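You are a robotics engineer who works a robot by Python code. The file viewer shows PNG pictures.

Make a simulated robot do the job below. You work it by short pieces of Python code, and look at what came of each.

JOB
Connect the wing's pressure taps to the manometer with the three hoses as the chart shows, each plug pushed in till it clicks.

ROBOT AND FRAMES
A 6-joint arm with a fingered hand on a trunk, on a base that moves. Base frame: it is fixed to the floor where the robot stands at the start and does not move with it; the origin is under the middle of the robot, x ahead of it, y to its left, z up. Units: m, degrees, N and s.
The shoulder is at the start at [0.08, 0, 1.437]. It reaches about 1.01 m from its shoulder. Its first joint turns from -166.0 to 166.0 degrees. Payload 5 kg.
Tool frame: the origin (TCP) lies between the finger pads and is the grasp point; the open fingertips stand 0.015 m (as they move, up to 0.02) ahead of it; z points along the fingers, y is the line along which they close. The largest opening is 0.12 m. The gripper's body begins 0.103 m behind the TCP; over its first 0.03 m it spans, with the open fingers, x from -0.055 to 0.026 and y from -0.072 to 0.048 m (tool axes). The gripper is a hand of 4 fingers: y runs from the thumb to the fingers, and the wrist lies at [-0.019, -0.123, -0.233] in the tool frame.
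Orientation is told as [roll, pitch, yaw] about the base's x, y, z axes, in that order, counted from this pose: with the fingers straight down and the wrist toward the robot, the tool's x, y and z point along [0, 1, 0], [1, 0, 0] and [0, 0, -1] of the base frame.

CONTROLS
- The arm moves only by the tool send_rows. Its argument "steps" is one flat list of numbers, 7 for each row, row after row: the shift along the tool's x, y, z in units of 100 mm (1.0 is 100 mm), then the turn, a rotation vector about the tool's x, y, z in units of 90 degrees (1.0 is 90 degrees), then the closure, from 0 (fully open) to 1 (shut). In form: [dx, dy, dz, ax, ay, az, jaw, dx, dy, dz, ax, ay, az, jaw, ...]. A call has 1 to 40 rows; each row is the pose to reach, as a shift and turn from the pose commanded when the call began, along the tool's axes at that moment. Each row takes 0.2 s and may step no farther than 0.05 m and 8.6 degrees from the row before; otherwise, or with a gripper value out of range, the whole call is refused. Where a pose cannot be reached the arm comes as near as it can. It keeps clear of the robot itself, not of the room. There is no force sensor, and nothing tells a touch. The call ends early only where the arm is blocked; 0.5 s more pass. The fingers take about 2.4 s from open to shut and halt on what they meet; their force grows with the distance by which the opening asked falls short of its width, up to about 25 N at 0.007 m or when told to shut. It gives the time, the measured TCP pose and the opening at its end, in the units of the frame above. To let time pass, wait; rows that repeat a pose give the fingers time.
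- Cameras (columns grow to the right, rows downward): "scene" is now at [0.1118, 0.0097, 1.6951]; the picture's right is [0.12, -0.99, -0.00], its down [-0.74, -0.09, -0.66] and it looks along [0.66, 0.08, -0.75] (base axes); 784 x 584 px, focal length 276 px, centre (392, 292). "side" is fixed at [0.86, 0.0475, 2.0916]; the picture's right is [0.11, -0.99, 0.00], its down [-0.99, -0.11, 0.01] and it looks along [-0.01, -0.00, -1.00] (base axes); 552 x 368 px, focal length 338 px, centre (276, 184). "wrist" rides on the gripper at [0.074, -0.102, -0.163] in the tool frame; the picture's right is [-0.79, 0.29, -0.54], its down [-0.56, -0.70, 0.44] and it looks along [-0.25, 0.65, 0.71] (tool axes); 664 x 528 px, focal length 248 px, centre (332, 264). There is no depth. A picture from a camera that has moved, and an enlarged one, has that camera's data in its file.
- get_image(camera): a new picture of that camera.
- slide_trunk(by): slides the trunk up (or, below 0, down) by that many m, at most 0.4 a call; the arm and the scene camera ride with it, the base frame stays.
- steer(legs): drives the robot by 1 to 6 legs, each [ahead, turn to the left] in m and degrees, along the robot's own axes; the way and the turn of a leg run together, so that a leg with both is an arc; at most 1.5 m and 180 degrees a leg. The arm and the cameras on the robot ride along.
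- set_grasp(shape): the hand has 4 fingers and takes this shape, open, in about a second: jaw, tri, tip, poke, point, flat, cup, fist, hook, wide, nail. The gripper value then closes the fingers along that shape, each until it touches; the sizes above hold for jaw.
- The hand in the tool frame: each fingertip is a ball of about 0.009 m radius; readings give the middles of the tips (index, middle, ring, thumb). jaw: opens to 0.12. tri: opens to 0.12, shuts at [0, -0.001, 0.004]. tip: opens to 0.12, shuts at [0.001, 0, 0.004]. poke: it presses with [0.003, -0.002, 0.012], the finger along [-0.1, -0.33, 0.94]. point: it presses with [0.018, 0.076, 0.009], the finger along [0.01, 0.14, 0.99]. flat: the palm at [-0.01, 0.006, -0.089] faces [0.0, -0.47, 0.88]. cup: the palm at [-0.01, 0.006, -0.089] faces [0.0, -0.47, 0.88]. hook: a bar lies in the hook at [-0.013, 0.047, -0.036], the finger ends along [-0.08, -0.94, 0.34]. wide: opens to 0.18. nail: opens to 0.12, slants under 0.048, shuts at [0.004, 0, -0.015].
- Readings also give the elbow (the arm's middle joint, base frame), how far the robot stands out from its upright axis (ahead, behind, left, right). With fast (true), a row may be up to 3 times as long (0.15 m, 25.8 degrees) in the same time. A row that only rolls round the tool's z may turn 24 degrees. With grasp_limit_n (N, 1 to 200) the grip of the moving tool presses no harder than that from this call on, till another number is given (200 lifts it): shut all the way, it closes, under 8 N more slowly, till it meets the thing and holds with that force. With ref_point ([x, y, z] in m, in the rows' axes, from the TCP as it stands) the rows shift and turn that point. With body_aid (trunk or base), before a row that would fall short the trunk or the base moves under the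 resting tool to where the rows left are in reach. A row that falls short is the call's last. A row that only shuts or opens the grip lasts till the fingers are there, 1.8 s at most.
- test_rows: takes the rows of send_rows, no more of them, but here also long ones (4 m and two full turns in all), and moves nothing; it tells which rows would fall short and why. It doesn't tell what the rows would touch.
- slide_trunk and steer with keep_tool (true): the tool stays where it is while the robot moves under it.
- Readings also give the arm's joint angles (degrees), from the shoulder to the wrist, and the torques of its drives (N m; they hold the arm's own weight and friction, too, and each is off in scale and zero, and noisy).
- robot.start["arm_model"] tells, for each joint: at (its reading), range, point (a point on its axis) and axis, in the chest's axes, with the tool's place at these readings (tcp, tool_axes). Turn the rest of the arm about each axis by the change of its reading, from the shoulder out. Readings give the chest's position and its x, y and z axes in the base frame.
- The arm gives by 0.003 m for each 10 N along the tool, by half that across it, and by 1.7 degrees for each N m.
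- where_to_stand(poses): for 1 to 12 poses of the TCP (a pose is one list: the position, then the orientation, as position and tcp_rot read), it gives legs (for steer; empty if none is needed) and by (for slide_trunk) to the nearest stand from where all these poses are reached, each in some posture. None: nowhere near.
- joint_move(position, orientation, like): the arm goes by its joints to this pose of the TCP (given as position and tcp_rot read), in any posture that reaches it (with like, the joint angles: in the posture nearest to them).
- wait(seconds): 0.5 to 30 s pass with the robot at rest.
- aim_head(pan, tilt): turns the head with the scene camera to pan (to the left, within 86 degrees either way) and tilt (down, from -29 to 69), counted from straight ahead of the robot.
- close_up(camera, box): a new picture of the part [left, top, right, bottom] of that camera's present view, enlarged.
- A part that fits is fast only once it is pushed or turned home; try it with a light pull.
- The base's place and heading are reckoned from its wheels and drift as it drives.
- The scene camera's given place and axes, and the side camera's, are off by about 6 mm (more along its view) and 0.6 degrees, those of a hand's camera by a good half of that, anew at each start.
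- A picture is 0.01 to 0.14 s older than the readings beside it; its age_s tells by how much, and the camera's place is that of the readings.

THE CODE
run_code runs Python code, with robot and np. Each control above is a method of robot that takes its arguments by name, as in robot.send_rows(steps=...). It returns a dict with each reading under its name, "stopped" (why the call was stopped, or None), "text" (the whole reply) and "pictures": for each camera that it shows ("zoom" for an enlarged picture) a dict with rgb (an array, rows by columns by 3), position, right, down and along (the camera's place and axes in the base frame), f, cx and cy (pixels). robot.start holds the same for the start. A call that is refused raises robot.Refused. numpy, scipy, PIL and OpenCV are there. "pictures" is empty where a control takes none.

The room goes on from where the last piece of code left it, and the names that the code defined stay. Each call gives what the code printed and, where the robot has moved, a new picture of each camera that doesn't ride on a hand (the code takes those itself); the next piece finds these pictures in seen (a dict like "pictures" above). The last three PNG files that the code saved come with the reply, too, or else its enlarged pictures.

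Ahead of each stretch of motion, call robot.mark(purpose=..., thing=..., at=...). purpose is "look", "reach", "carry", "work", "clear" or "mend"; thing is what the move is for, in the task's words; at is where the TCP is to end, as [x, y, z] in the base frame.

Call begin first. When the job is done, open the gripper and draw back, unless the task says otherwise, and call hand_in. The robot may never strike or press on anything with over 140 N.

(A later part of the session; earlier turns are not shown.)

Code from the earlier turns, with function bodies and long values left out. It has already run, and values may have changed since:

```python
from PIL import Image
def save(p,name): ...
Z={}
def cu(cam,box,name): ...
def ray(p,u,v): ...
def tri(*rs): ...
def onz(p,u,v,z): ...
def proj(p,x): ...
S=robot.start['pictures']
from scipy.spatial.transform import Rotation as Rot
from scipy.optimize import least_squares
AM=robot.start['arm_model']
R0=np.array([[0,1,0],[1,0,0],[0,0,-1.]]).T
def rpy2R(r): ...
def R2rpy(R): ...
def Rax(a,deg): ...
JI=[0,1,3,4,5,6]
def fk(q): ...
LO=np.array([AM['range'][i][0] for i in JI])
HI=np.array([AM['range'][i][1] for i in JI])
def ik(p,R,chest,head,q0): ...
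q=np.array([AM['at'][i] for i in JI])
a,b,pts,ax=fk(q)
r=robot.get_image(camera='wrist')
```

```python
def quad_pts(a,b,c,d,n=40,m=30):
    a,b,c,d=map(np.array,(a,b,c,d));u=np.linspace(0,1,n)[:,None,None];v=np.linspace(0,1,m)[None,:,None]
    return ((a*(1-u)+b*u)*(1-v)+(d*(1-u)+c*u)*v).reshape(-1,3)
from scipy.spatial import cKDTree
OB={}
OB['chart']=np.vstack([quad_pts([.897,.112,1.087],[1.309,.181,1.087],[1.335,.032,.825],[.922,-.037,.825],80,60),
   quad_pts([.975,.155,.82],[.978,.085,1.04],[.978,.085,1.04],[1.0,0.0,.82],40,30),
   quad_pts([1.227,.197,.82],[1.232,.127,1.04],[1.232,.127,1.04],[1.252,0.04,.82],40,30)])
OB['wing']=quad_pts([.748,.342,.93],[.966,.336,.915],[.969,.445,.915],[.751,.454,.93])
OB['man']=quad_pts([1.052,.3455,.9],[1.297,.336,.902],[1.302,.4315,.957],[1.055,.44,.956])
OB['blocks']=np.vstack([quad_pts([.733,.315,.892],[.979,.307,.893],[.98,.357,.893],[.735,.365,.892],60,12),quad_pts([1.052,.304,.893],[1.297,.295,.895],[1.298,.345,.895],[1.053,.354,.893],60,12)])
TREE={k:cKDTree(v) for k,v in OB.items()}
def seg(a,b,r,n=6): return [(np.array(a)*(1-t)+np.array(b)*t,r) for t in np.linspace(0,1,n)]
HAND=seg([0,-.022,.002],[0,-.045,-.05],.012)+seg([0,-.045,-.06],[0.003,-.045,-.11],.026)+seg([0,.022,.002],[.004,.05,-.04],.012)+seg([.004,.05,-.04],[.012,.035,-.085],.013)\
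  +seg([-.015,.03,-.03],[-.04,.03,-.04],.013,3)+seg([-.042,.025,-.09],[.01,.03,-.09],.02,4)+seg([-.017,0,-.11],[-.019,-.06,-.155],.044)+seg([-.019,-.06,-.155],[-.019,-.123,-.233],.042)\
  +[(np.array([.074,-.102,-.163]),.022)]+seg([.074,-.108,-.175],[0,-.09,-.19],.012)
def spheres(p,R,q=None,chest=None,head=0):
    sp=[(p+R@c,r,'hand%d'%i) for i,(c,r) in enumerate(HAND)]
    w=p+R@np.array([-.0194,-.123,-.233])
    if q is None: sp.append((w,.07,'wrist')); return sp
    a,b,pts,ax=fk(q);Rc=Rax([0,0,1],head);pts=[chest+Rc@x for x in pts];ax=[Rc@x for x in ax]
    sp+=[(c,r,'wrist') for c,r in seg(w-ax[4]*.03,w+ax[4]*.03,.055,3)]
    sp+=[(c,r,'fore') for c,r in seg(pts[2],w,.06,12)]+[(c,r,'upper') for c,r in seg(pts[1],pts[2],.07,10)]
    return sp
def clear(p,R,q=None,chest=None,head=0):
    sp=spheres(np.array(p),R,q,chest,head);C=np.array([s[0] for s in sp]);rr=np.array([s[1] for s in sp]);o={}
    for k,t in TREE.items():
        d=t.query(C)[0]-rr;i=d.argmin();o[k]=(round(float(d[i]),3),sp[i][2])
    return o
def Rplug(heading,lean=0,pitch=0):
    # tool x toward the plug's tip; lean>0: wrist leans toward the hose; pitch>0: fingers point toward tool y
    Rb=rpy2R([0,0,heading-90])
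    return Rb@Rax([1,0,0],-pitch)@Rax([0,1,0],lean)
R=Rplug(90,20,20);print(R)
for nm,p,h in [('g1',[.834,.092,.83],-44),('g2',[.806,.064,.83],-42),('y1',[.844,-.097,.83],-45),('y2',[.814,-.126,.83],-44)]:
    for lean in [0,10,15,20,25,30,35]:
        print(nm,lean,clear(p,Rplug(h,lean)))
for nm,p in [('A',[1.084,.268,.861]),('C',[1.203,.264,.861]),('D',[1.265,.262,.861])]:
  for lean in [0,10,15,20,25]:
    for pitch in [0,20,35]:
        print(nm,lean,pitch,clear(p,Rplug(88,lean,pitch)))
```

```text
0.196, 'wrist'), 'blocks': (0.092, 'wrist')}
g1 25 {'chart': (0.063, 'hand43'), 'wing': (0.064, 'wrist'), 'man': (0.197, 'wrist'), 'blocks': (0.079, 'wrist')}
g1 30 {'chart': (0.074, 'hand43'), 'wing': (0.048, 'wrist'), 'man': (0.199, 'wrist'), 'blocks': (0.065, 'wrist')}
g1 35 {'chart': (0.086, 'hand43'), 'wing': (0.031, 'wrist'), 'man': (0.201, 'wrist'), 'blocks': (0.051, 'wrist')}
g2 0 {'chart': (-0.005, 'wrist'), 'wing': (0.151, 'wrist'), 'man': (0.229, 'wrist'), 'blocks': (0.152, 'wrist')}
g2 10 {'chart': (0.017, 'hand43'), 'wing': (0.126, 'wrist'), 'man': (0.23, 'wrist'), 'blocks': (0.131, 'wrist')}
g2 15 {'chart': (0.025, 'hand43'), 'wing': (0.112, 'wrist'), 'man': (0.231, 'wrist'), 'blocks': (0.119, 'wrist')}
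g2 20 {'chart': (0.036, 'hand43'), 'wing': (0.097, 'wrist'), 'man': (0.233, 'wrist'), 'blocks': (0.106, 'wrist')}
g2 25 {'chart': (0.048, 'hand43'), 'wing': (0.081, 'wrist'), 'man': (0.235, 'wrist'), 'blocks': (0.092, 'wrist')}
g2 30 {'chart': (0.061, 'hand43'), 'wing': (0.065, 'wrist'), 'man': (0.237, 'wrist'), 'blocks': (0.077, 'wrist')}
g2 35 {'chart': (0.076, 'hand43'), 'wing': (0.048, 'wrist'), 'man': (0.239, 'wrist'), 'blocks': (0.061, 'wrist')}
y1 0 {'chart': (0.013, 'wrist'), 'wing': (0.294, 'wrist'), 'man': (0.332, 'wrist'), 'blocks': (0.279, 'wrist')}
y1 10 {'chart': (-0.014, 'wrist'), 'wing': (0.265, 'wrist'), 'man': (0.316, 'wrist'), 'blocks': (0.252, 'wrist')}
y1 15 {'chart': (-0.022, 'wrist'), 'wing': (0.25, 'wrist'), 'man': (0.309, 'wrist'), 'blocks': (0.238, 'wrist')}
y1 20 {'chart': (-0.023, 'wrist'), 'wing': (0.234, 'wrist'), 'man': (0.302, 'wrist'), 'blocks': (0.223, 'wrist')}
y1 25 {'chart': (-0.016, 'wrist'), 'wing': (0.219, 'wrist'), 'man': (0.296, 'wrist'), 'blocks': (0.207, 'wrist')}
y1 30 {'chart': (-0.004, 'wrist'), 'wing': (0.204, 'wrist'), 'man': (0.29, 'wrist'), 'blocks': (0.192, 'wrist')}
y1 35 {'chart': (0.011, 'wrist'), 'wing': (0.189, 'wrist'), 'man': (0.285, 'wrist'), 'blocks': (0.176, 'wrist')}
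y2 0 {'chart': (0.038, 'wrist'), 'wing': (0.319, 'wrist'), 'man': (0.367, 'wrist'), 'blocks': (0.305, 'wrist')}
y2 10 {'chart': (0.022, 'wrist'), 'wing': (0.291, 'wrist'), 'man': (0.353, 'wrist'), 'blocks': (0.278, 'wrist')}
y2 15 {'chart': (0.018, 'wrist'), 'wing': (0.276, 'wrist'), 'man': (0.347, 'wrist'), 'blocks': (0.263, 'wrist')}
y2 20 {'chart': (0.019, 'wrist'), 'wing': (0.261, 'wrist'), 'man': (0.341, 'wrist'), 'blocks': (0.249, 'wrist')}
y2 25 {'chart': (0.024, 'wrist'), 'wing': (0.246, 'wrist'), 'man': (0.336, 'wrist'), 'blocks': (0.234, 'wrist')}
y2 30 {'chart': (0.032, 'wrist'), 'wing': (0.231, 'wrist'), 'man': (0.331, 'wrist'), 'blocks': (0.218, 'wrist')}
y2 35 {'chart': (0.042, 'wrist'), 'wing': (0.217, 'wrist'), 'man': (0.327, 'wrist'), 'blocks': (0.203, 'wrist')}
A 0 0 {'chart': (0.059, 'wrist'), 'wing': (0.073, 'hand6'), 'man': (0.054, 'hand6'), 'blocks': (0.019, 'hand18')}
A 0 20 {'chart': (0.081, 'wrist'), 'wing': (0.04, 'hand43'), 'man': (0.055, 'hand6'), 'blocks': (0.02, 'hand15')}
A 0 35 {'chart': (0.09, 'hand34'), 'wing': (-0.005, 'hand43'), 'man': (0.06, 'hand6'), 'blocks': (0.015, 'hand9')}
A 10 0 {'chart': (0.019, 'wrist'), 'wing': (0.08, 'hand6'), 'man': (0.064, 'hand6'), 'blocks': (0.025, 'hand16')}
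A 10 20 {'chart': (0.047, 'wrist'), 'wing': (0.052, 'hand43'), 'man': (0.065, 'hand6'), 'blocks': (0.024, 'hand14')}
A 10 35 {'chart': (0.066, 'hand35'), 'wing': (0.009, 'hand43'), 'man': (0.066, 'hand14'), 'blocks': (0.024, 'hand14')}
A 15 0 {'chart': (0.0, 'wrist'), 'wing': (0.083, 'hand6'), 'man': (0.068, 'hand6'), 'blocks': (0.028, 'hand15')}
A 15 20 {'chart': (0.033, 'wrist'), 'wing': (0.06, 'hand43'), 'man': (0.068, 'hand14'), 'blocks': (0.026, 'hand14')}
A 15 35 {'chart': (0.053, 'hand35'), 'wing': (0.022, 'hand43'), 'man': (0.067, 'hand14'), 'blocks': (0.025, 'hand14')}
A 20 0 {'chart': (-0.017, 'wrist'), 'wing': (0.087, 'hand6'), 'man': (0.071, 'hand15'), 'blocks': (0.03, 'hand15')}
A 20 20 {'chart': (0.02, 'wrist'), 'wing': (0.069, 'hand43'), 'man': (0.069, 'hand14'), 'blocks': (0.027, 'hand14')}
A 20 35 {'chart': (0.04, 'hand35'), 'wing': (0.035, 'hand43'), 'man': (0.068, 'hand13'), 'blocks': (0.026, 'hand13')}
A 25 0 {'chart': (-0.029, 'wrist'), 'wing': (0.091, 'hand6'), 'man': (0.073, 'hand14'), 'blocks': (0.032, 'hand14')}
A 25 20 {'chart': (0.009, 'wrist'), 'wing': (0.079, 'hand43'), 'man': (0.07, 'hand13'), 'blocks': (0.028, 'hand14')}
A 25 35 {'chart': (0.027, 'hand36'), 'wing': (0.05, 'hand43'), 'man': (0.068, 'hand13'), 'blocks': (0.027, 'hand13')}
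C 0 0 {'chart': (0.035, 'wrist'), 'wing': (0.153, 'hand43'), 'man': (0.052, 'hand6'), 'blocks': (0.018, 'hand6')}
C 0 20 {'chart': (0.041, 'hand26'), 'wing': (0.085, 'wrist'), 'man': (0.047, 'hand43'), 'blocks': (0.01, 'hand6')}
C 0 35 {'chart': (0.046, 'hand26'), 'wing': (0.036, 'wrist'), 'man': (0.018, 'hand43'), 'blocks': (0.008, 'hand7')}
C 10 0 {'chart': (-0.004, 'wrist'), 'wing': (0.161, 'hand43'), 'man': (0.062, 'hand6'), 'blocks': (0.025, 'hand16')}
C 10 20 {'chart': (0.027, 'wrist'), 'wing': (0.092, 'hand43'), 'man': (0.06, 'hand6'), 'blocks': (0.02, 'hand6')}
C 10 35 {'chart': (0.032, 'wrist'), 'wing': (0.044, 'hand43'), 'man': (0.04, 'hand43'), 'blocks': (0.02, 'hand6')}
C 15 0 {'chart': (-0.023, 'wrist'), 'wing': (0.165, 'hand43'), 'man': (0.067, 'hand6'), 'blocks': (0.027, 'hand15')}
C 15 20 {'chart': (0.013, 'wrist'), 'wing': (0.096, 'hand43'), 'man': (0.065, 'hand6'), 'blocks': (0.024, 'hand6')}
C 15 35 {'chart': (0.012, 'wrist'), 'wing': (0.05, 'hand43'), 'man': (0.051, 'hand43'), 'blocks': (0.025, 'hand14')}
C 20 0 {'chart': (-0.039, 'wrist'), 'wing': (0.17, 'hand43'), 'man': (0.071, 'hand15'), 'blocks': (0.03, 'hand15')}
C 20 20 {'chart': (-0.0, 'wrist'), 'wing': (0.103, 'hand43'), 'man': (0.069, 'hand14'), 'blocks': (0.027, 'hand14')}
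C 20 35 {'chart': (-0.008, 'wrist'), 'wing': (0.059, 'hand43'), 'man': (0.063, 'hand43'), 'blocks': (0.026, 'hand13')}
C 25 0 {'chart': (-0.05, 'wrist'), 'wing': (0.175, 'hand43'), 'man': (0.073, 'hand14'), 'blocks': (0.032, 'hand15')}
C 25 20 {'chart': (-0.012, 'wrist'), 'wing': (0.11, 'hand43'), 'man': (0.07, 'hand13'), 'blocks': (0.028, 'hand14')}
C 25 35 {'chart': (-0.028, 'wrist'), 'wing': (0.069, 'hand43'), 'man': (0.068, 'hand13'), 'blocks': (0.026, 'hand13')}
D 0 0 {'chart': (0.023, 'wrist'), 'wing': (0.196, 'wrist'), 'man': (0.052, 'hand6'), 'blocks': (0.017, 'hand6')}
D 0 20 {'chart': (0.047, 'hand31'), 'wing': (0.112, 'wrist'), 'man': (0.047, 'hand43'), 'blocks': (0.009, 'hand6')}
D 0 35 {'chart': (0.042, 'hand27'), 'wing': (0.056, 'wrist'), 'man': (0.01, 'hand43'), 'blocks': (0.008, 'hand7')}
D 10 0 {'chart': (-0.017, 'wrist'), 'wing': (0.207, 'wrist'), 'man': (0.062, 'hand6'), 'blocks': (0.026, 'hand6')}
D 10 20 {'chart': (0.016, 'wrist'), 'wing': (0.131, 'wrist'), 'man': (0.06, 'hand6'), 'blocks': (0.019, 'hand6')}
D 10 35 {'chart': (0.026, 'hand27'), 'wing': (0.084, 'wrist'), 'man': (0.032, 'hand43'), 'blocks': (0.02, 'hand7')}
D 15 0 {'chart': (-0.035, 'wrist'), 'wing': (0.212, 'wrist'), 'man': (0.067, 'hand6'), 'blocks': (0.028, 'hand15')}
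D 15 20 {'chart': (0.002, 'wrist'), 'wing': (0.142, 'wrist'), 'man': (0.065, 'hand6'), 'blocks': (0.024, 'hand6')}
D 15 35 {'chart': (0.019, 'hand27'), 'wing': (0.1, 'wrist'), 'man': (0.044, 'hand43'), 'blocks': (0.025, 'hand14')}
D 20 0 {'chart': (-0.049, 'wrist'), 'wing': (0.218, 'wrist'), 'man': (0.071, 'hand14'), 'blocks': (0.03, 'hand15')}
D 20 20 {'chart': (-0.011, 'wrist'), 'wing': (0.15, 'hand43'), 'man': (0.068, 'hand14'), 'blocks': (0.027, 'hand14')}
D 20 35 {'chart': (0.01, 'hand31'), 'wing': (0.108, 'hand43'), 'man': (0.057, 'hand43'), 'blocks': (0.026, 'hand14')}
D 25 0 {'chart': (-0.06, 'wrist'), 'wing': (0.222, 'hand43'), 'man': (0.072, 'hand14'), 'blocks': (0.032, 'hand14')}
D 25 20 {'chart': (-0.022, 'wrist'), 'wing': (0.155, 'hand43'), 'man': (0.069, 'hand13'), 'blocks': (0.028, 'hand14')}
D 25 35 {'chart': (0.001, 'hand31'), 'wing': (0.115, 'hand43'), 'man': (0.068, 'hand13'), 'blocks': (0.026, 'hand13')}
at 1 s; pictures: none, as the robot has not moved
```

```python
def allik(p,R,chest,head):
    sols=[]
    for q5 in [-120,-40,40,120]:
        for q6 in [-60,60]:
          for q7 in [-100,0,100]:
            q,e=ik(p,R,chest,head,np.array([0,40,60,q5,q6,q7],float))
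            if e<1e-3 and not any(np.abs(q-s).max()<2 for s in sols): sols.append(q)
    return sols
base=np.array([.272,.17]);head=6.4
np.set_printoptions(precision=4,suppress=True,linewidth=170)
for nm,p,R,zs in [('g1',[.834,.092,.83],Rplug(-44,28),[1.56,1.5,1.437]),('g2',[.806,.064,.83],Rplug(-42,18),[1.56,1.5,1.437,1.38]),
   ('TOP',[.826,.29,.861],Rplug(88,28,0),[1.56,1.5,1.437]),('A',[1.084,.284,.861],Rplug(88,18,25),[1.5,1.437,1.38,1.33]),
   ('C',[1.203,.28,.861],Rplug(88,8,20),[1.37,1.33,1.3]),('D',[1.265,.278,.861],Rplug(88,5,22),[1.27,1.22,1.18]),('y2',[.814,-.126,.83],Rplug(-44,5),[1.5,1.437,1.38,1.3]),('r2',[.64,.13,.83],Rplug(103,25),[1.56,1.437])]:
    for z in zs:
        ch=np.r_[base,z]
        ss=allik(p,R,ch,head)
        if not ss: print(nm,z,'none')
        for s in ss:
            c=clear(p,R,s,ch,head);print(nm,z,s.round(0),'elb z',round(z+fk(s)[2][2][2],2),c['chart'],c['wing'])
```

```text
g1 1.56 [ -4.  22.  45. -41. -88. 164.] elb z 1.2 (0.069, 'hand43') (0.043, 'wrist')
g1 1.56 [ -4.  22.  44. 139.  88. -16.] elb z 1.2 (0.069, 'hand43') (0.043, 'wrist')
g1 1.5 [ -4.  17.  63. -41. -99. 155.] elb z 1.12 (0.069, 'hand43') (0.041, 'wrist')
g1 1.5 [ -4.  17.  63. 139.  99. -25.] elb z 1.12 (0.069, 'hand43') (0.041, 'wrist')
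g1 1.437 [  -4.   15.   77.  -43. -107.  147.] elb z 1.05 (0.069, 'hand43') (0.04, 'wrist')
g1 1.437 [ -4.  15.  77. 137. 107. -33.] elb z 1.05 (0.069, 'hand43') (0.04, 'wrist')
g2 1.56 [  2.  17.  56. -36. -92. 148.] elb z 1.18 (0.031, 'hand43') (0.089, 'wrist')
g2 1.56 [  2.  17.  56. 144.  92. -32.] elb z 1.18 (0.031, 'hand43') (0.089, 'wrist')
g2 1.5 [   2.   14.   71.  -37. -101.  140.] elb z 1.11 (0.031, 'hand43') (0.088, 'wrist')
g2 1.5 [  2.  14.  71. 143. 101. -40.] elb z 1.11 (0.031, 'hand43') (0.088, 'wrist')
g2 1.437 [   2.   13.   83.  -39. -110.  133.] elb z 1.05 (0.031, 'hand43') (0.088, 'wrist')
g2 1.437 [  2.  13.  83. 141. 110. -47.] elb z 1.05 (0.031, 'hand43') (0.088, 'wrist')
g2 1.38 none
TOP 1.56 [  8.  -3.  83.  32. -45.  -6.] elb z 1.15 (0.132, 'hand27') (0.053, 'hand6')
TOP 1.5 [  8.  -4.  95.  28. -54.   1.] elb z 1.09 (0.132, 'hand27') (0.053, 'hand6')
TOP 1.437 [  8.  -5. 106.  25. -63.   6.] elb z 1.03 (0.132, 'hand27') (0.053, 'hand6')
A 1.5 [  4.  27.  43.  59. -12. -45.] elb z 1.16 (0.06, 'fore') (0.045, 'hand43')
A 1.5 [   4.   27.   43. -121.   12.  135.] elb z 1.16 (0.06, 'fore') (0.045, 'hand43')
A 1.437 [  4.  23.  62.  28. -23. -13.] elb z 1.08 (0.049, 'wrist') (0.045, 'hand43')
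A 1.437 [   4.   23.   62. -152.   23.  167.] elb z 1.08 (0.049, 'wrist') (0.045, 'hand43')
A 1.38 [  4.  22.  73.  20. -32.  -4.] elb z 1.02 (0.046, 'wrist') (0.045, 'hand43')
A 1.33 [  4.  22.  81.  16. -40.   0.] elb z 0.97 (0.044, 'wrist') (0.045, 'hand43')
C 1.37 [  2.  48.  32.   2. -23.   7.] elb z 1.13 (0.036, 'wrist') (0.089, 'wrist')
C 1.33 [  2.  46.  44.   1. -32.   8.] elb z 1.07 (0.036, 'wrist') (0.089, 'wrist')
C 1.3 [  2.  45.  50.   1. -38.   8.] elb z 1.04 (0.036, 'wrist') (0.089, 'wrist')
D 1.27 none
D 1.22 [  1.  61.  31.  -4. -33.  10.] elb z 1.05 (0.037, 'wrist') (0.096, 'fore')
D 1.18 [  1.  60.  39.  -4. -40.  10.] elb z 1.01 (0.038, 'wrist') (0.085, 'upper')
y2 1.5 [ 26.  28.  52. -35. -92. 118.] elb z 1.16 (0.014, 'wrist') (0.287, 'fore')
y2 1.5 [ 26.  28.  52. 145.  92. -62.] elb z 1.16 (0.014, 'wrist') (0.287, 'fore')
y2 1.437 [  26.   26.   66.  -36. -102.  111.] elb z 1.09 (0.014, 'wrist') (0.265, 'fore')
y2 1.437 [ 26.  26.  66. 144. 102. -69.] elb z 1.09 (0.014, 'wrist') (0.265, 'fore')
y2 1.38 [  26.   26.   76.  -38. -110.  105.] elb z 1.03 (0.014, 'wrist') (0.249, 'fore')
y2 1.38 [ 26.  26.  76. 142. 110. -75.] elb z 1.03 (0.014, 'wrist') (0.249, 'fore')
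y2 1.3 none
r2 1.56 [ 51. -12.  88.  45. -77. -60.] elb z 1.15 (0.216, 'hand31') (0.217, 'hand18')
r2 1.56 [  51.  -12.   88. -135.   77.  120.] elb z 1.15 (0.216, 'hand31') (0.217, 'hand18')
r2 1.437 [ 51. -15. 112.  44. -92. -45.] elb z 1.03 (0.216, 'hand31') (0.217, 'hand18')
r2 1.437 [  51.  -15.  112. -136.   92.  135.] elb z 1.03 (0.216, 'hand31') (0.217, 'hand18')
at 1 s; pictures: none, as the robot has not moved
```

```python
import cv2
from scipy import ndimage as ndi
PORT0={'NOSE':[0.7651,0.3129,0.8597],'TOP':[0.8263,0.3114,0.8585],'UNDER':[0.8859,0.3085,0.8591],'TAIL':[0.9473,0.3068,0.859],'A':[1.0843,0.302,0.8605],'B':[1.1438,0.3003,0.8614],'C':[1.203,0.2981,0.862],'D':[1.2652,0.2963,0.8611]}
SIZE={'scene':(784,584),'side':(552,368),'wrist':(664,528)}
def zoom_at(cam,uv,k=6,name=None):
    W,H=SIZE[cam];w,h=W/k,H/k
    l=float(np.clip(uv[0]-w/2,0,W-w));t=float(np.clip(uv[1]-h/2,0,H-h))
    r=robot.close_up(camera=cam,box=[l,t,l+w,t+h]);p=r['pictures']['zoom'];p['cam']=cam
    if name: Z[name]=p
    return p
def crop(p,uv,h=40,k=4):
    im=Image.fromarray(p['rgb']).crop((int(uv[0])-h,int(uv[1])-h,int(uv[0])+h,int(uv[1])+h)).resize((2*h*k,2*h*k),Image.BICUBIC)
    return np.array(im)
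ps=zoom_at('scene',(345,265),6,'s0_ports');save(ps,'a.png')
pw=zoom_at('wrist',(55,40),6,'w0_p1');pw2=zoom_at('wrist',(140,40),6,'w0_p2');save(pw,'b.png');save(pw2,'c.png')
zoom_at('side',(195,175),6,'t0_p1');zoom_at('side',(205,85),5,'t0_p2')
for n,x in PORT0.items(): print(n,proj(ps,x),proj(pw,x),proj(pw2,x))
print(tri(ray(S['scene'],471,355),ray(S['side'],334,252),ray(Z['w1'],206,262)))
```

```text
NOSE [334.1524 516.8742] [-170.6461   24.5358] [-678.6281   24.6162]
TOP [359.7807 448.777 ] [90.6964 29.8847] [-417.2152   29.9665]
UNDER [384.6752 385.5194] [305.7787  31.403 ] [-202.075    31.4852]
TAIL [407.0255 325.1696] [490.2263  32.1412] [-17.5778  32.2237]
A [452.9013 202.5102] [816.272   30.4848] [308.5557  30.5668]
B [470.4155 154.0602] [929.1587  28.5097] [421.4727  28.5912]
C [487.5014 108.8963] [1029.9373   28.4243] [522.2785  28.5057]
D [503.9942  65.5674] [1122.9551   31.1867] [615.3213  31.2688]
(array([ 0.6218, -0.2076,  0.8094]), [0.0052, 0.0056, 0.0045])
at 1 s; pictures: a.png, b.png, c.png
```

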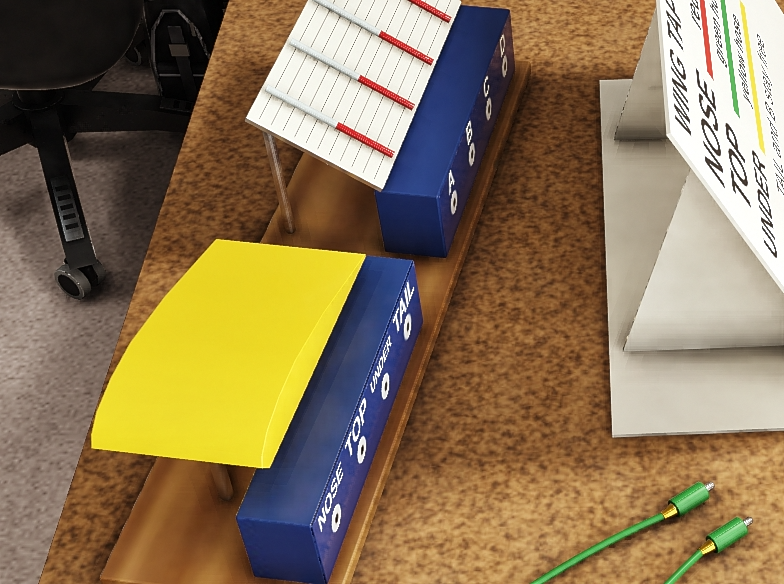

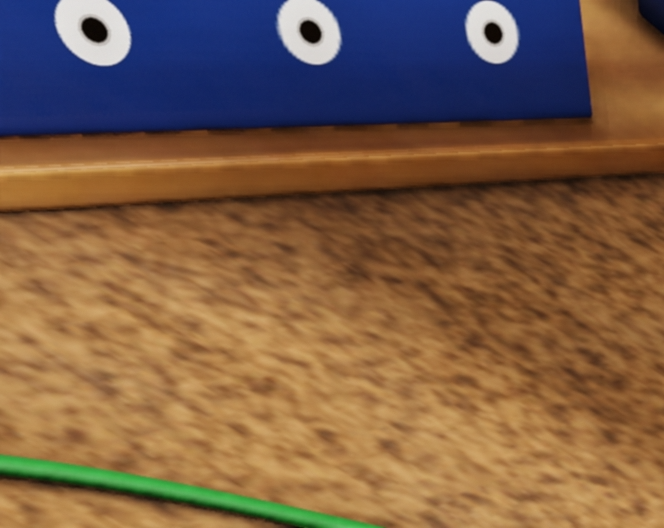

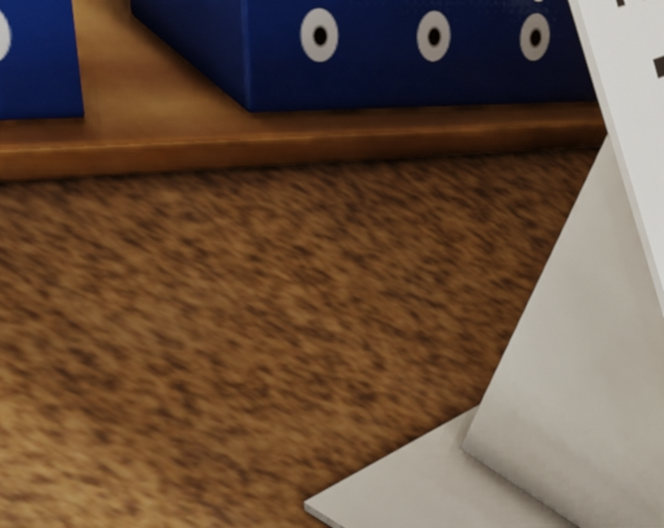

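```python
def arcs(legs,x=0.002,y=0.0009,h=-0.2):
    for d,t in legs:
        h0=np.radians(h);h1=np.radians(h+t)
        if abs(t)<1e-6: x+=d*np.cos(h0);y+=d*np.sin(h0)
        else:
            r=d/(h1-h0);x+=r*(np.sin(h1)-np.sin(h0));y-=r*(np.cos(h1)-np.cos(h0))
        h+=t
    return np.array([x,y,h])
s=least_squares(lambda v:arcs([[v[0],v[1]],[v[0],6.6-v[1]]])[:2]-[.270,.14],[.15,50])
legs=[[float(s.x[0]),float(s.x[1])],[float(s.x[0]),float(6.6-s.x[1])]];print(legs,arcs(legs))
robot.mark(purpose='reach',thing='green hose plug',at=[0.834,0.092,0.83])
r=robot.slide_trunk(by=0.06)
r=robot.steer(legs=legs);print(r['text']);LAST=r
```

```text
[[0.15569184835351552, 51.94770284688631], [0.15569184835351552, -45.34770284688631]] [0.27 0.14 6.4 ]
t: 7.9
position: [0.7742, -0.1757, 1.1743]
tcp_rot: [-0.1, 0.0, 5.1]
finger_gap: 0.116
shape: tip
fingertips: [[-0.0001, 0.0643, 0.0052], [-0.0118, -0.0041, -0.0547], [-0.033, -0.0076, -0.0643], [0.0001, -0.0704, 0.0016]]
joint angles: [53.8, 28.8, 0.0, 114.3, 32.4, -115.1, -32.4]
joint torques: [1.64, 23.11, -0.8, 4.71, 0.73, 1.57, 0.5]
elbow: [0.4985, -0.0314, 1.1582]
trunk travel left (down, up): [-0.777, 0.063]
robot x, y, heading: [0.2683, 0.1364, 5.1]
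stands out: [0.553, 0.296, 0.338, 0.431]
chest position: [0.2656, 0.1361, 1.4984]
chest axes: [[0.9959, 0.0905, 0.0003], [-0.0905, 0.9959, -0.0001], [-0.0003, 0.0, 1.0]]
head pan, tilt: [7.0, 48.5]
at 8 s; pictures: scene, side
```

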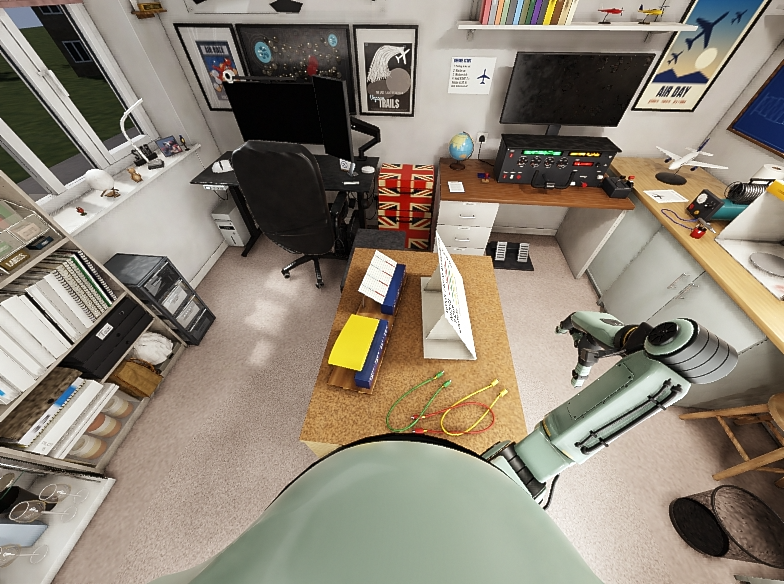

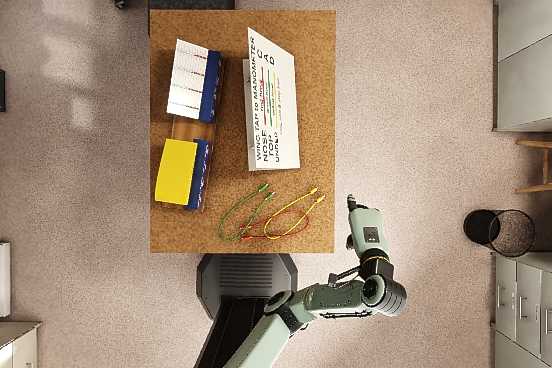

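```python
def pic(cam):
    r=robot.get_image(camera=cam);p=r['pictures'][cam];p['cam']=cam;return p
sc=pic('scene');wr=pic('wrist');save(wr,'a.png');Z['w2']=wr;Z['s1']=sc
print({a:b for a,b in sc.items() if a!='rgb'});print({a:b for a,b in wr.items() if a!='rgb'})
for n,x in PORT0.items(): print(n,proj(sc,x),proj(wr,x))
save(zoom_at('scene',(385,345),6,'s1_p1'),'b.png');zoom_at('scene',(400,290),6,'s1_p2');save(zoom_at('scene',(450,400),6,'s1_h'),'c.png')
```

```text
{'position': array([0.3767, 0.1557, 1.7554]), 'right': array([ 0.2109, -0.9775,  0.0001]), 'down': array([-0.7314, -0.1579, -0.6634]), 'along': array([ 0.6485,  0.1398, -0.7483]), 'f': 276.2, 'cx': 392.0, 'cy': 292.0, 'age_s': 0.054, 'cam': 'scene'}
{'position': array([ 0.6652, -0.1111,  1.338 ]), 'right': array([ 0.3575, -0.76  ,  0.5428]), 'down': array([-0.6471, -0.6207, -0.4428]), 'along': array([ 0.6733, -0.1929, -0.7137]), 'f': 247.7, 'cx': 332.0, 'cy': 264.0, 'age_s': 0.031, 'cam': 'wrist'}
NOSE [370.9834 375.4679] [-81.91   176.0634]
TOP [375.8778 359.7764] [-19.4207 160.5617]
UNDER [380.6358 345.5091] [ 29.5538 148.329 ]
TAIL [384.8604 331.9179] [ 70.2637 137.8208]
A [393.4748 304.7494] [138.998  119.8468]
B [396.7355 294.1391] [161.949  113.5954]
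C [399.8918 284.2937] [182.0403 108.4226]
D [402.8857 274.8019] [200.2969 104.0292]
at 8 s; pictures: a.png, b.png, c.png
```

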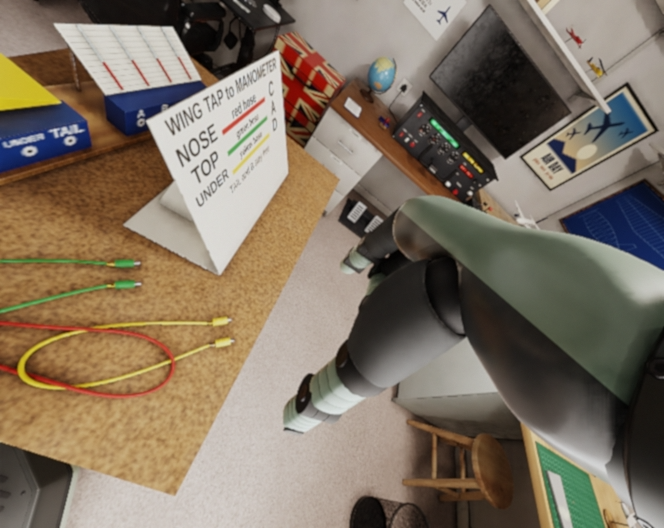

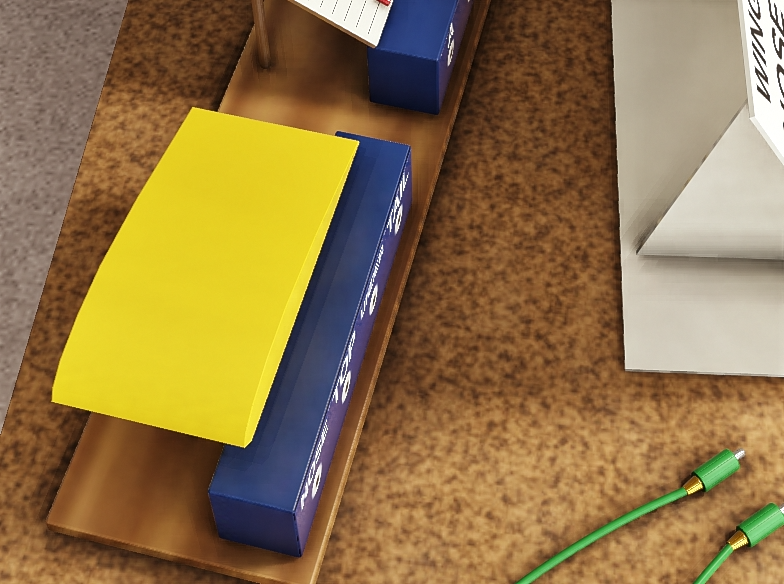

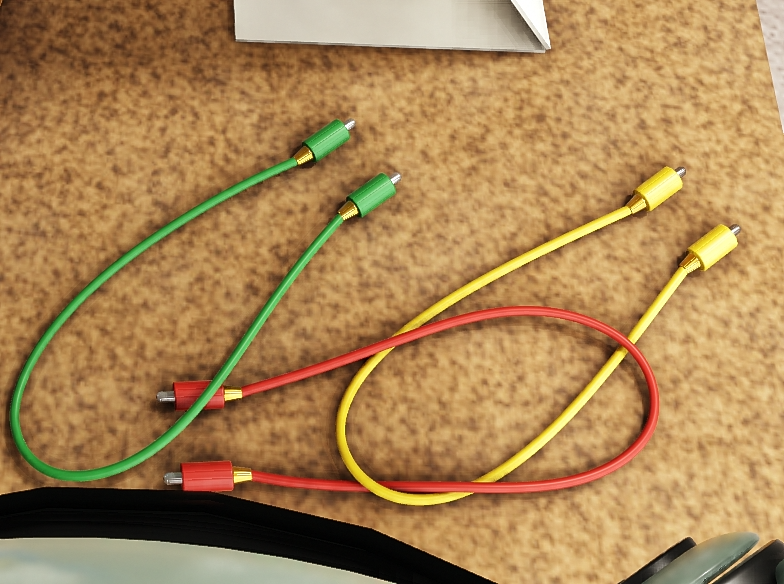

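```python
zoom_at('wrist',(85,135),6,'w2_p');zoom_at('wrist',(110,265),6,'w2_g');zoom_at('wrist',(215,310),6,'w2_y')
for n in ['s_wing','s_man','s_hose','s_cross','s_chart','s0_ports']: Z[n]['cam']='scene';Z[n]['ep']=0;Z[n]['pose']='s0'
for n in ['t_wing','t_man','t_hose','t_chart','t0_p1','t0_p2']: Z[n]['cam']='side';Z[n]['ep']=1;Z[n]['pose']='t'
for n in ['w0_a','w0_b','w0_p1','w0_p2']: Z[n]['cam']='wrist';Z[n]['ep']=0;Z[n]['pose']='w0'
for n in ['s1_p1','s1_p2','s1_h']: Z[n]['ep']=1;Z[n]['pose']='s1'
for n in ['w2_p','w2_g','w2_y']: Z[n]['ep']=1;Z[n]['pose']='w2'
def cmask(rgb,col):
    h=cv2.cvtColor(rgb,cv2.COLOR_RGB2HSV).astype(int);H,Sa,V=h[...,0],h[...,1],h[...,2]
    if col=='g': return (H>40)&(H<90)&(Sa>70)&(V>35)
    if col=='y': return (H>=22)&(H<36)&(Sa>110)&(V>110)
    if col=='r': return ((H<6)|(H>170))&(Sa>120)&(V>60)
def body(p,x,col,dia=0.015):
    uv=proj(p,x);s=p['f']/((np.array(x)-p['position'])@p['along'])
    m=cmask(p['rgb'],col).astype(np.uint8);m=ndi.binary_fill_holes(cv2.morphologyEx(m,cv2.MORPH_CLOSE,np.ones((3,3),np.uint8))).astype(np.uint8) if False else cv2.morphologyEx(m,cv2.MORPH_CLOSE,np.ones((3,3),np.uint8))
    k=int(s*dia*0.62)|1;m=cv2.morphologyEx(m,cv2.MORPH_OPEN,cv2.getStructuringElement(cv2.MORPH_ELLIPSE,(k,k)))
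    L,n=ndi.label(m)
    if n==0: return None
    cs=np.array(ndi.center_of_mass(m,L,range(1,n+1)))[:,::-1]+.5;i=np.linalg.norm(cs-uv,axis=1).argmin()
    if np.linalg.norm(cs[i]-uv)>s*0.02: return None
    return cs[i]
def ring(p,x,rad=0.010):
    uv=proj(p,x);H,W=p['rgb'].shape[:2]
    if not(10<uv[0]<W-10 and 10<uv[1]<H-10): return None
    g=p['rgb'][...,0].astype(float);s=p['f']/((np.array(x)-p['position'])@p['along']);h=int(s*rad*3)
    u0,v0=max(0,int(uv[0])-h),max(0,int(uv[1])-h);sub=g[v0:int(uv[1])+h,u0:int(uv[0])+h]
    th=(np.percentile(sub,99)+np.percentile(sub,30))/2
    mn=p['rgb'][v0:int(uv[1])+h,u0:int(uv[0])+h].min(2)
    m=(mn>th);L,n=ndi.label(m);best=None
    for i in range(1,n+1):
        a=L==i;f=ndi.binary_fill_holes(a)
        if f.sum()-a.sum()<3: continue
        c=np.array(ndi.center_of_mass(f))[::-1]+.5+[u0,v0];ch=np.array(ndi.center_of_mass(f&~a))[::-1]+.5+[u0,v0]
        d=np.linalg.norm(c-uv)
        if best is None or d<best[0]: best=(d,c,ch,f.sum())
    return best
PL0={'g1':[0.8356,0.0902,0.826],'g2':[0.8081,0.0618,0.826],'y1':[0.8456,-0.0994,.826],'y2':[0.8163,-0.1279,.826],'r2':[0.6391,0.1326,0.825]}
OBS=[]
for n in ['s_hose','t_hose','w0_a','w0_b','s1_h','w2_g','w2_y']:
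    for k,x in PL0.items():
        uv=proj(Z[n],x);H,W=Z[n]['rgb'].shape[:2]
        if not(35<uv[0]<W-35 and 25<uv[1]<H-25): continue
        c=body(Z[n],x,k[0]);print(n,k,uv.round(1),None if c is None else c.round(1))
        if c is not None: OBS.append((n,k,c,1.0))
for n in ['s_wing','s_man','w0_p1','w0_p2','w2_p']:
    for k,x in PORT0.items():
        b=ring(Z[n],x)
        if b: print(n,k,proj(Z[n],x).round(1),b[1].round(1),b[2].round(1),b[3])
save(Z['w2_p'],'a.png');save(Z['w2_g'],'b.png')
```

```text
s_hose g1 [338.5 164.3] [344.1 162.8]
s_hose g2 [377.4 201. ] [384.3 199.7]
s_hose y1 [630.3 179.8] None
s_hose y2 [675.1 219.3] None
s_hose r2 [226.7 415.6] [231.3 416.6]
t_hose g1 [237.7  62.1] [234.4  62.9]
t_hose g2 [267.3  98. ] [264.1  98.8]
t_hose y1 [460.9  75.4] [454.6  76.8]
t_hose y2 [490.3 113.4] [482.5 113.5]
t_hose r2 [162.4 286.1] [158.7 284.9]
w0_a g1 [551.9 423.7] [556.3 426.6]
w0_a g2 [563.4 476.7] [567.7 481.3]
w0_a r2 [ 64.1 492.5] [ 54.7 492. ]
w0_b g1 [138.5 113.3] [143.6 116.1]
w0_b g2 [151.6 173.4] [157.  178.5]
w0_b y1 [503.9 363.7] [499.9 367.2]
w0_b y2 [520.9 424.6] None
s1_h g1 [314.7 134.6] [328.2 139.3]
s1_h g2 [358.6 188. ] [373.6 193.5]
s1_h y1 [642.3 183.6] None
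s1_h y2 [695.1 242.5] None
s1_h r2 [193.5 467.3] [207.2 476.9]
w2_g g1 [417.8 229.4] [418.6 255.1]
w2_g g2 [420.7 351.4] [420.1 381.1]
w2_y y1 [352.1 303. ] None
w2_y y2 [366.9 428.4] None
s_wing NOSE [431.1 419.9] [433.7 421.3] [434.5 421.7] 280
s_wing TOP [462.3 337. ] [464.8 338.2] [465.6 338. ] 250
s_wing UNDER [492.6 260. ] [493.6 260.8] [494.5 260.7] 221
s_wing TAIL [519.8 186.5] [520.6 188.2] [521.2 188.6] 204
s_wing A [575.6  37.1] [577.1  36.6] [577.8  37.2] 165
s_man A [471.1 428.9] [472.5 428.4] [473.4 428.4] 176
s_man B [493.8 366. ] [495.6 366.1] [496.3 366. ] 161
s_man C [516.  307.4] [492.1 337.9] [492.2 337.7] 156
w0_p1 TOP [90.7 29.9] [93.6 30.8] [94.5 30. ] 3967
w0_p1 UNDER [305.8  31.4] [309.4  31.1] [310.6  31.9] 3218
w0_p1 TAIL [490.2  32.1] [492.   31.9] [493.3  33.1] 2571
w0_p2 A [308.6  30.6] [319.4  34.9] [320.3  36.3] 1570
w0_p2 B [421.5  28.6] [433.7  35.9] [434.4  37. ] 1295
w0_p2 D [615.3  31.3] [604.1  42.3] [604.6  39.8] 2221
w2_p TAIL [243.4 280.8] [243.5 298.2] [244.8 299.2] 2772
at 8 s; pictures: a.png, b.png
```

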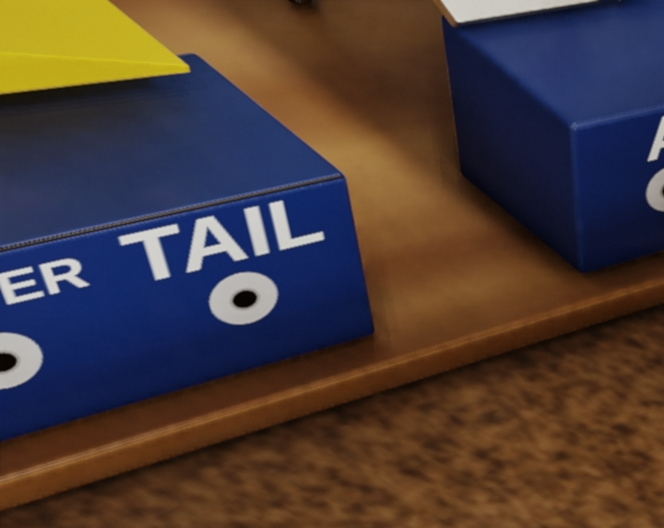

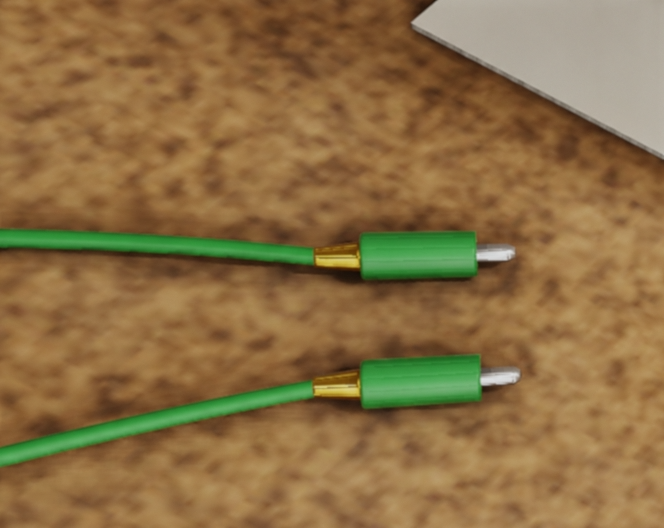

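```python
OBS=[o for o in OBS if o[1][0]=='g' or (o[1]=='r2' and o[0]!='w0_a')]
def add(n,sig,**kw):
    for k,v in kw.items(): OBS.append((n,k,np.array(v,float),sig))
add('s_hose',1.5,y1=(637,176),y2=(683.5,215.5),cb=(262,98));add('t_hose',1.2,y1=(457,75),y2=(486,113));add('w0_b',1.5,y1=(513.5,370),y2=(532,431),cb=(114,7));add('s1_h',1.5,y1=(659,189),y2=(713,247),cb=(235,41))
add('w2_g',1.5,cb=(411,23));add('t_chart',1.5,cb=(143,305))
add('s_wing',1,NOSE=(433.7,421.3),TOP=(464.8,338.2),UNDER=(493.6,260.8),TAIL=(520.6,188.2),A=(577.1,36.6))
add('s_man',1,A=(472.5,428.4),B=(495.6,366.1),C=(517,306.5),D=(538,251))
add('w0_p1',1,TOP=(93.3,30),UNDER=(309.4,31.1),TAIL=(492,31.9));add('w0_p2',1,A=(319.4,34.9),B=(433.7,35.9),C=(534.5,37));add('w2_p',1,TAIL=(243.5,298.2))
add('s_wing',2,WNRt=(402,431),WFRt=(527,108),WNLt=(313,418),WNRb=(422,502),WNLb=(335,492),MNRb=(569,102))
add('s_man',2,MNRt=(450,421),MFRt=(545,178),MNRb=(463,499),MNLb=(383,491))
add('s1_p1',2,WNRt=(294,513),WFRt=(411,146),WNLt=(208,491),WNRb=(301,557),WFLt=(336,131),MNRb=(439,114),NOSE=(317,481),TOP=(346,387),UNDER=(373,300),TAIL=(398,219),A=(451,52))
add('w2_p',2,WFRt=(344,176),WFRb=(374,332),WFLt=(194,54),MNRt=(574,125),MNRb=(584,271),MNLb=(462,175))
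add('w0_p1',2,WFRb=(591,117));add('w0_p2',2,MNRb=(251,111))
add('t_wing',1.5,WNRt=(304,324),WFRt=(344,44),WFLt=(290,36),WNLt=(249,318),NOSE=(318,286),TOP=(328,218),UNDER=(339,152),TAIL=(349,84))
add('t_man',1.5,MNRt=(334,331),MFRt=(373,64),A=(346,303),B=(355,240),C=(364,177),D=(374,112))
RIG0=dict(x=.765,y=.313,z=.86,psi=-1.9,s=.0605,a=.319,e=.032,ht=.033,hb=.032,d=.001,w=.05)
def rigpts(g):
    u=np.array([np.cos(np.radians(g['psi'])),np.sin(np.radians(g['psi'])),0]);n=np.array([-u[1],u[0],0]);O=np.array([g['x'],g['y'],g['z']]);zz=np.array([0,0,1.]);P={}
    for i,k in enumerate(['NOSE','TOP','UNDER','TAIL']): P[k]=O+u*i*g['s']
    for i,k in enumerate('ABCD'): P[k]=O+u*(g['a']+i*g['s'])
    for b,o in (('W',0),('M',g['a'])):
        for nf,uu in (('N',-g['e']),('F',3*g['s']+g['e'])):
            for rl,nn in (('R',g['d']),('L',g['d']+g['w'])):
                for tb,z in (('t',g['ht']),('b',-g['hb'])): P[b+nf+rl+tb]=O+u*(o+uu)+n*nn+zz*z
    P['u']=u;P['n']=n;return P
FREE0=dict(PL0);FREE0['cb']=[.892,.151,.823]
PAR={}
def corr(p,par=None,pose=True):
    par=PAR if par is None else par
    c=par.get('cam_'+p['cam'],np.zeros(6));B=np.array([p['right'],p['down'],p['along']]).T
    uu,_,vt=np.linalg.svd(B);B=uu@vt
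    pos=p['position']+B@c[:3];B=B@Rot.from_rotvec(c[3:]).as_matrix()
    k='pose_'+str(p.get('pose'))
    if pose and k in par: pos=pos+par[k][:3];B=Rot.from_rotvec(par[k][3:]).as_matrix()@B
    if p.get('ep',1)==0:
        o=par['odo'];Rz=Rot.from_rotvec([0,0,o[2]]).as_matrix();pos=Rz@pos+[o[0],o[1],0];B=Rz@B
    q=dict(p);q.update(position=pos,right=B[:,0],down=B[:,1],along=B[:,2]);return q
EDG=[];EXTRA=[]
def solve(verbose=True):
    global PAR,RIG,P
    pri={'cam_scene':np.r_[.005,.005,.008,[.008]*3],'cam_side':np.r_[.01,.01,.012,[.008]*3],'cam_wrist':np.r_[.003,.003,.004,[.005]*3],'odo':np.array([.01,.01,.015])}
    names=set(o[0] for o in OBS)|set(o[0] for o in EDG)
    for n in names:
        if Z[n]['cam']!='side': pri['pose_'+Z[n]['pose']]=np.r_[[.0005]*3,[.001]*3]
    init={k:PAR.get(k,np.zeros(len(v))) for k,v in pri.items()}
    init['rig']=PAR.get('rig',np.array(list(RIG0.values())))
    for k,v in FREE0.items(): init['pt_'+k]=PAR.get('pt_'+k,np.array(v,float))
    keys=list(init);sz=[len(init[k]) for k in keys];ix=np.r_[0,np.cumsum(sz)]
    un=lambda x:{k:x[ix[i]:ix[i+1]] for i,k in enumerate(keys)}
    def pts(par):
        Pp=rigpts(dict(zip(RIG0,par['rig'])));Pp.update({k:par['pt_'+k] for k in FREE0});return Pp
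    def f(x):
        par=un(x);Pp=pts(par);C={n:corr(Z[n],par) for n in names}
        r=[(proj(C[n],Pp[k])-uv)/s for n,k,uv,s in OBS]
        for n,k1,k2,uvs,s in EDG:
            c=C[n];nn=np.cross(Pp[k1]-c['position'],Pp[k2]-c['position']);l=np.array([nn@c['right'],nn@c['down'],nn@c['along']]);l/=np.linalg.norm(l[:2])
            r.append(((uvs[:,0]-c['cx'])*l[0]+(uvs[:,1]-c['cy'])*l[1]+c['f']*l[2])/s)
        r+=[par[k]/v for k,v in pri.items()]
        r.append([(par['rig'][9]-.001)/.001])
        for e in EXTRA: r.append(e(par,Pp))
        return np.concatenate(r)
    s=least_squares(f,np.concatenate([init[k] for k in keys]),loss='soft_l1',f_scale=1.5,x_scale='jac')
    PAR=un(s.x);RIG=dict(zip(RIG0,PAR['rig']));P=pts(PAR)
    sd=un(np.sqrt(np.diag(np.linalg.pinv(s.jac.T@s.jac))))
    if verbose:
        print('rms',np.sqrt(np.mean(s.fun**2)).round(2),'rig',{k:round(float(v),4) for k,v in RIG.items()},'sd',sd['rig'][:4])
        for k in ['cam_scene','cam_side','cam_wrist','odo']: print(k,PAR[k],sd[k])
        for i,o in enumerate(OBS):
            if np.abs(s.fun[2*i:2*i+2]).max()>2.5: print('  big',o[0],o[1],(s.fun[2*i:2*i+2]*o[3]).round(1))
    return sd
sd=solve()
for k in FREE0: print(k,P[k],sd['pt_'+k])
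```

```text
rms 0.41 rig {'x': 0.7596, 'y': 0.3054, 'z': 0.8646, 'psi': -2.1702, 's': 0.0599, 'a': 0.3192, 'e': 0.0337, 'ht': 0.0332, 'hb': 0.0267, 'd': 0.0006, 'w': 0.0482} sd [0.0038 0.0043 0.0069 0.2368]
cam_scene [0.0019 0.0039 0.003  0.0015 0.0004 0.0064] [0.004  0.0033 0.0049 0.0023 0.0035 0.0038]
cam_side [ 0.0037  0.0017 -0.0083 -0.0051  0.0042  0.0017] [0.0073 0.0068 0.0072 0.0053 0.0057 0.0041]
cam_wrist [-0.0003 -0.0014 -0.0005  0.0002 -0.0006 -0.002 ] [0.0027 0.0029 0.0037 0.0025 0.0033 0.0036]
odo [-0.0014  0.0025 -0.0043] [0.0031 0.0024 0.0015]
g1 [0.8276 0.0827 0.833 ] [0.004  0.0034 0.0069]
g2 [0.7999 0.0544 0.8327] [0.0039 0.0033 0.0069]
y1 [ 0.8382 -0.1062  0.8314] [0.0042 0.0035 0.0069]
y2 [ 0.8091 -0.1347  0.8317] [0.0041 0.0036 0.0069]
r2 [0.6325 0.1264 0.8317] [0.0035 0.0034 0.0072]
cb [0.8854 0.1441 0.8256] [0.0044 0.0036 0.0071]
at 8 s; pictures: none, as the robot has not moved
```

```python
from scipy.interpolate import CubicSpline
from scipy.spatial.transform import RotationSpline
def shift_obs(d):
    global TREE
    TREE={k:cKDTree(v+d) for k,v in OB.items()}
shift_obs(np.array([-.0065,-.007,.004]))
def cur():
    return np.array(LAST['position']),rpy2R(LAST['tcp_rot'])
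def qnow(): return np.array([LAST['joint angles'][i] for i in JI])
def chest():
    ax=np.array(LAST['chest axes']);return np.array(LAST['chest position']),np.degrees(np.arctan2(ax[0][1],ax[0][0]))
def fkw(q):
    c,h=chest();Rc=Rax([0,0,1],h);a,b,_,_=fk(q);return c+Rc@a,Rc@b
def resample(ps,Rs,vmax=.035,wmax=7.0,ramp=2.5):
    ps=np.array(ps);n=len(ps)
    dl=np.linalg.norm(np.diff(ps,axis=0),axis=1);da=np.array([np.degrees(Rot.from_matrix(Rs[i].T@Rs[i+1]).magnitude()) for i in range(n-1)])
    s=np.r_[0,np.cumsum(np.maximum(np.maximum(dl/vmax,da/wmax),1e-9))];T=s[-1]
    N=max(1,int(np.ceil(T+min(ramp,T))));ra=min(ramp,N/2)
    t=np.linspace(0,N,N*20+1);v=np.clip(np.minimum(t,N-t)/ra,0,1);c=np.r_[0,np.cumsum((v[1:]+v[:-1])/2)];c=c/c[-1]*T
    out=[]
    for k in range(1,N+1):
        x=c[k*20];i=min(n-2,np.searchsorted(s,x,side='right')-1);w=(x-s[i])/(s[i+1]-s[i])
        out.append((ps[i]*(1-w)+ps[i+1]*w,Rs[i]@Rot.from_rotvec(w*Rot.from_matrix(Rs[i].T@Rs[i+1]).as_rotvec()).as_matrix()))
    return out
def path(wps,start=None,**kw):
    p0,Rr=start or cur();W=[(p0,Rr)]+[(np.array(p,float),R) for p,R in wps]
    d=[max(np.linalg.norm(W[i+1][0]-W[i][0])/.035,np.degrees(Rot.from_matrix(W[i][1].T@W[i+1][1]).magnitude())/7,1e-3)**0.75 for i in range(len(W)-1)]
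    t=np.r_[0,np.cumsum(d)];tt=np.linspace(0,t[-1],60*len(d))
    from scipy.interpolate import PchipInterpolator
    ps=PchipInterpolator(t,np.array([w[0] for w in W]))(tt)
    from scipy.spatial.transform import Slerp
    Rs=Slerp(t,Rot.from_matrix([w[1] for w in W]))(tt).as_matrix()
    return resample(ps,list(Rs),**kw)
def check(pp,every=2,q=None):
    q=qnow() if q is None else q;c,h=chest()
    for i,(p,R) in enumerate(pp):
        q,e=ik(p,R,c,h,q)
        if i%every==0 or i==len(pp)-1:
            cl=clear(p,R,q,c,h);print(i,p.round(3),R2rpy(R).round(0),q.round(0),'ERR' if e>1e-3 else '',*[f'{k[0]}:{v[0]}({v[1]})' for k,v in cl.items() if v[0]<.08])
    return q
JAW=0.0
def rows(pp,jaw=None,start=None):
    p0,Rr=start or cur();n=len(pp)
    js=np.full(n,JAW) if jaw is None else (np.array(jaw,float) if np.ndim(jaw) else np.full(n,jaw))
    st=[]
    for (p,R),j in zip(pp,js): st+=list(Rr.T@(p-p0)*10)+list(Rot.from_matrix(Rr.T@R).as_rotvec()/(np.pi/2))+[j]
    return [float(x) for x in st]
def brief(r):
    print('t',r['t'],'stopped',r['stopped'],'pos',r['position'],'rot',r['tcp_rot'],'gap',r['finger_gap'],'tips',r['fingertips'][0],r['fingertips'][3],'\n q',r['joint angles'],'tq',r['joint torques'],'chest',r['chest position'])
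    ex=[l for l in r['text'].split('\n') if l.split(':')[0] not in r]
    if ex: print(ex)
def go(pp,jaw=None,start=None,**kw):
    global LAST,JAW
    st=rows(pp,jaw,start);r=robot.send_rows(steps=st,**kw);LAST=r;JAW=st[-1];brief(r);return r
def pdir(h): return np.array([np.cos(np.radians(h)),np.sin(np.radians(h)),0])
# plug headings
for k,n,a,b in [('g1','s1_h',(297,161),(354,122)),('g1','w2_g',(314,258),(515,253)),('g2','s1_h',(341,215),(400,175)),('g2','w2_g',(313,387),(520,375))]:
    c=corr(Z[n]);A=onz(c,*a,P[k][2]);B=onz(c,*b,P[k][2]);print(k,np.degrees(np.arctan2(*(B-A)[1::-1])),np.linalg.norm(B-A))
c=corr(Z['w2_g']);xs=[onz(c,u,v,P['g1'][2]) for u,v in [(314,258),(361,256.5),(476,254),(515,253)]];print([np.linalg.norm(xs[i+1]-xs[i]) for i in range(3)])
Rg=Rplug(-44,28);ph=P['g1']+[0,0,.075]-0.02*pdir(-44)
c,h=chest();qh,e=ik(ph,Rg,c,h,np.array([-4,17,63,-41,-99,155.]));print(qh,e)
q0=qnow();F=[fkw(q0+(qh-q0)*t) for t in np.linspace(0,1,100)]
pp=resample([f[0] for f in F],[f[1] for f in F],vmax=.04,wmax=7.8);print(len(pp));check(pp);print(cur()[0]-F[0][0])
```

```text
g1 -44.43740047643371 0.04330733643718538
g1 -43.921048683854714 0.04485994081148931
g2 -45.504749766182506 0.043715112171923476
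g2 -44.48240094053404 0.0448545849968742
[np.float64(0.009984639918266508), np.float64(0.02571324930756572), np.float64(0.009162874658377137)]
[ -10.4525   14.2991   80.7002  -42.9643 -112.9683  148.1855] 6.814589396234897e-14
25
0 [ 0.775 -0.172  1.173] [1. 0. 4.] [  53.   29.  114.   32. -115.  -31.] 
2 [ 0.79  -0.146  1.153] [ 7.  5. -4.] [  49.   28.  112.   27. -115.  -20.] 
4 [ 0.807 -0.112  1.125] [ 13.  12. -15.] [  44.   27.  109.   21. -115.   -6.] 
6 [ 0.823 -0.077  1.097] [ 15.  20. -28.] [  39.   25.  107.   15. -115.    9.] 
8 [ 0.836 -0.043  1.068] [ 13.  27. -41.] [  33.   24.  104.    9. -114.   25.] 
10 [ 0.846 -0.011  1.036] [  9.  31. -58.] [  28.   23.  101.    2. -114.   41.]  c:0.077(hand0)
12 [0.851 0.018 1.004] [  2.  30. -75.] [  22.   22.   98.   -5. -114.   57.]  c:0.045(hand0)
14 [0.85  0.042 0.974] [ -2.  26. -91.] [  16.   20.   95.  -12. -114.   74.]  c:0.022(hand6)
16 [0.846 0.061 0.946] [  -2.   19. -104.] [  10.   19.   91.  -19. -114.   91.]  c:0.016(hand9)
18 [0.837 0.075 0.925] [   2.   11. -115.] [   4.   18.   88.  -26. -113.  108.]  c:-0.005(hand43)
20 [0.827 0.085 0.912] [  11.    5. -124.] [  -2.   16.   85.  -33. -113.  125.]  c:0.004(hand43)
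22 [0.817 0.093 0.908] [  23.    1. -131.] [  -8.   15.   82.  -40. -113.  142.]  c:0.037(hand43)
24 [0.813 0.097 0.908] [  28.   -0. -134.] [ -10.   14.   81.  -43. -113.  148.]  c:0.052(hand43)
[ 0.0006 -0.0004 -0.0018]
at 8 s; pictures: none, as the robot has not moved
```

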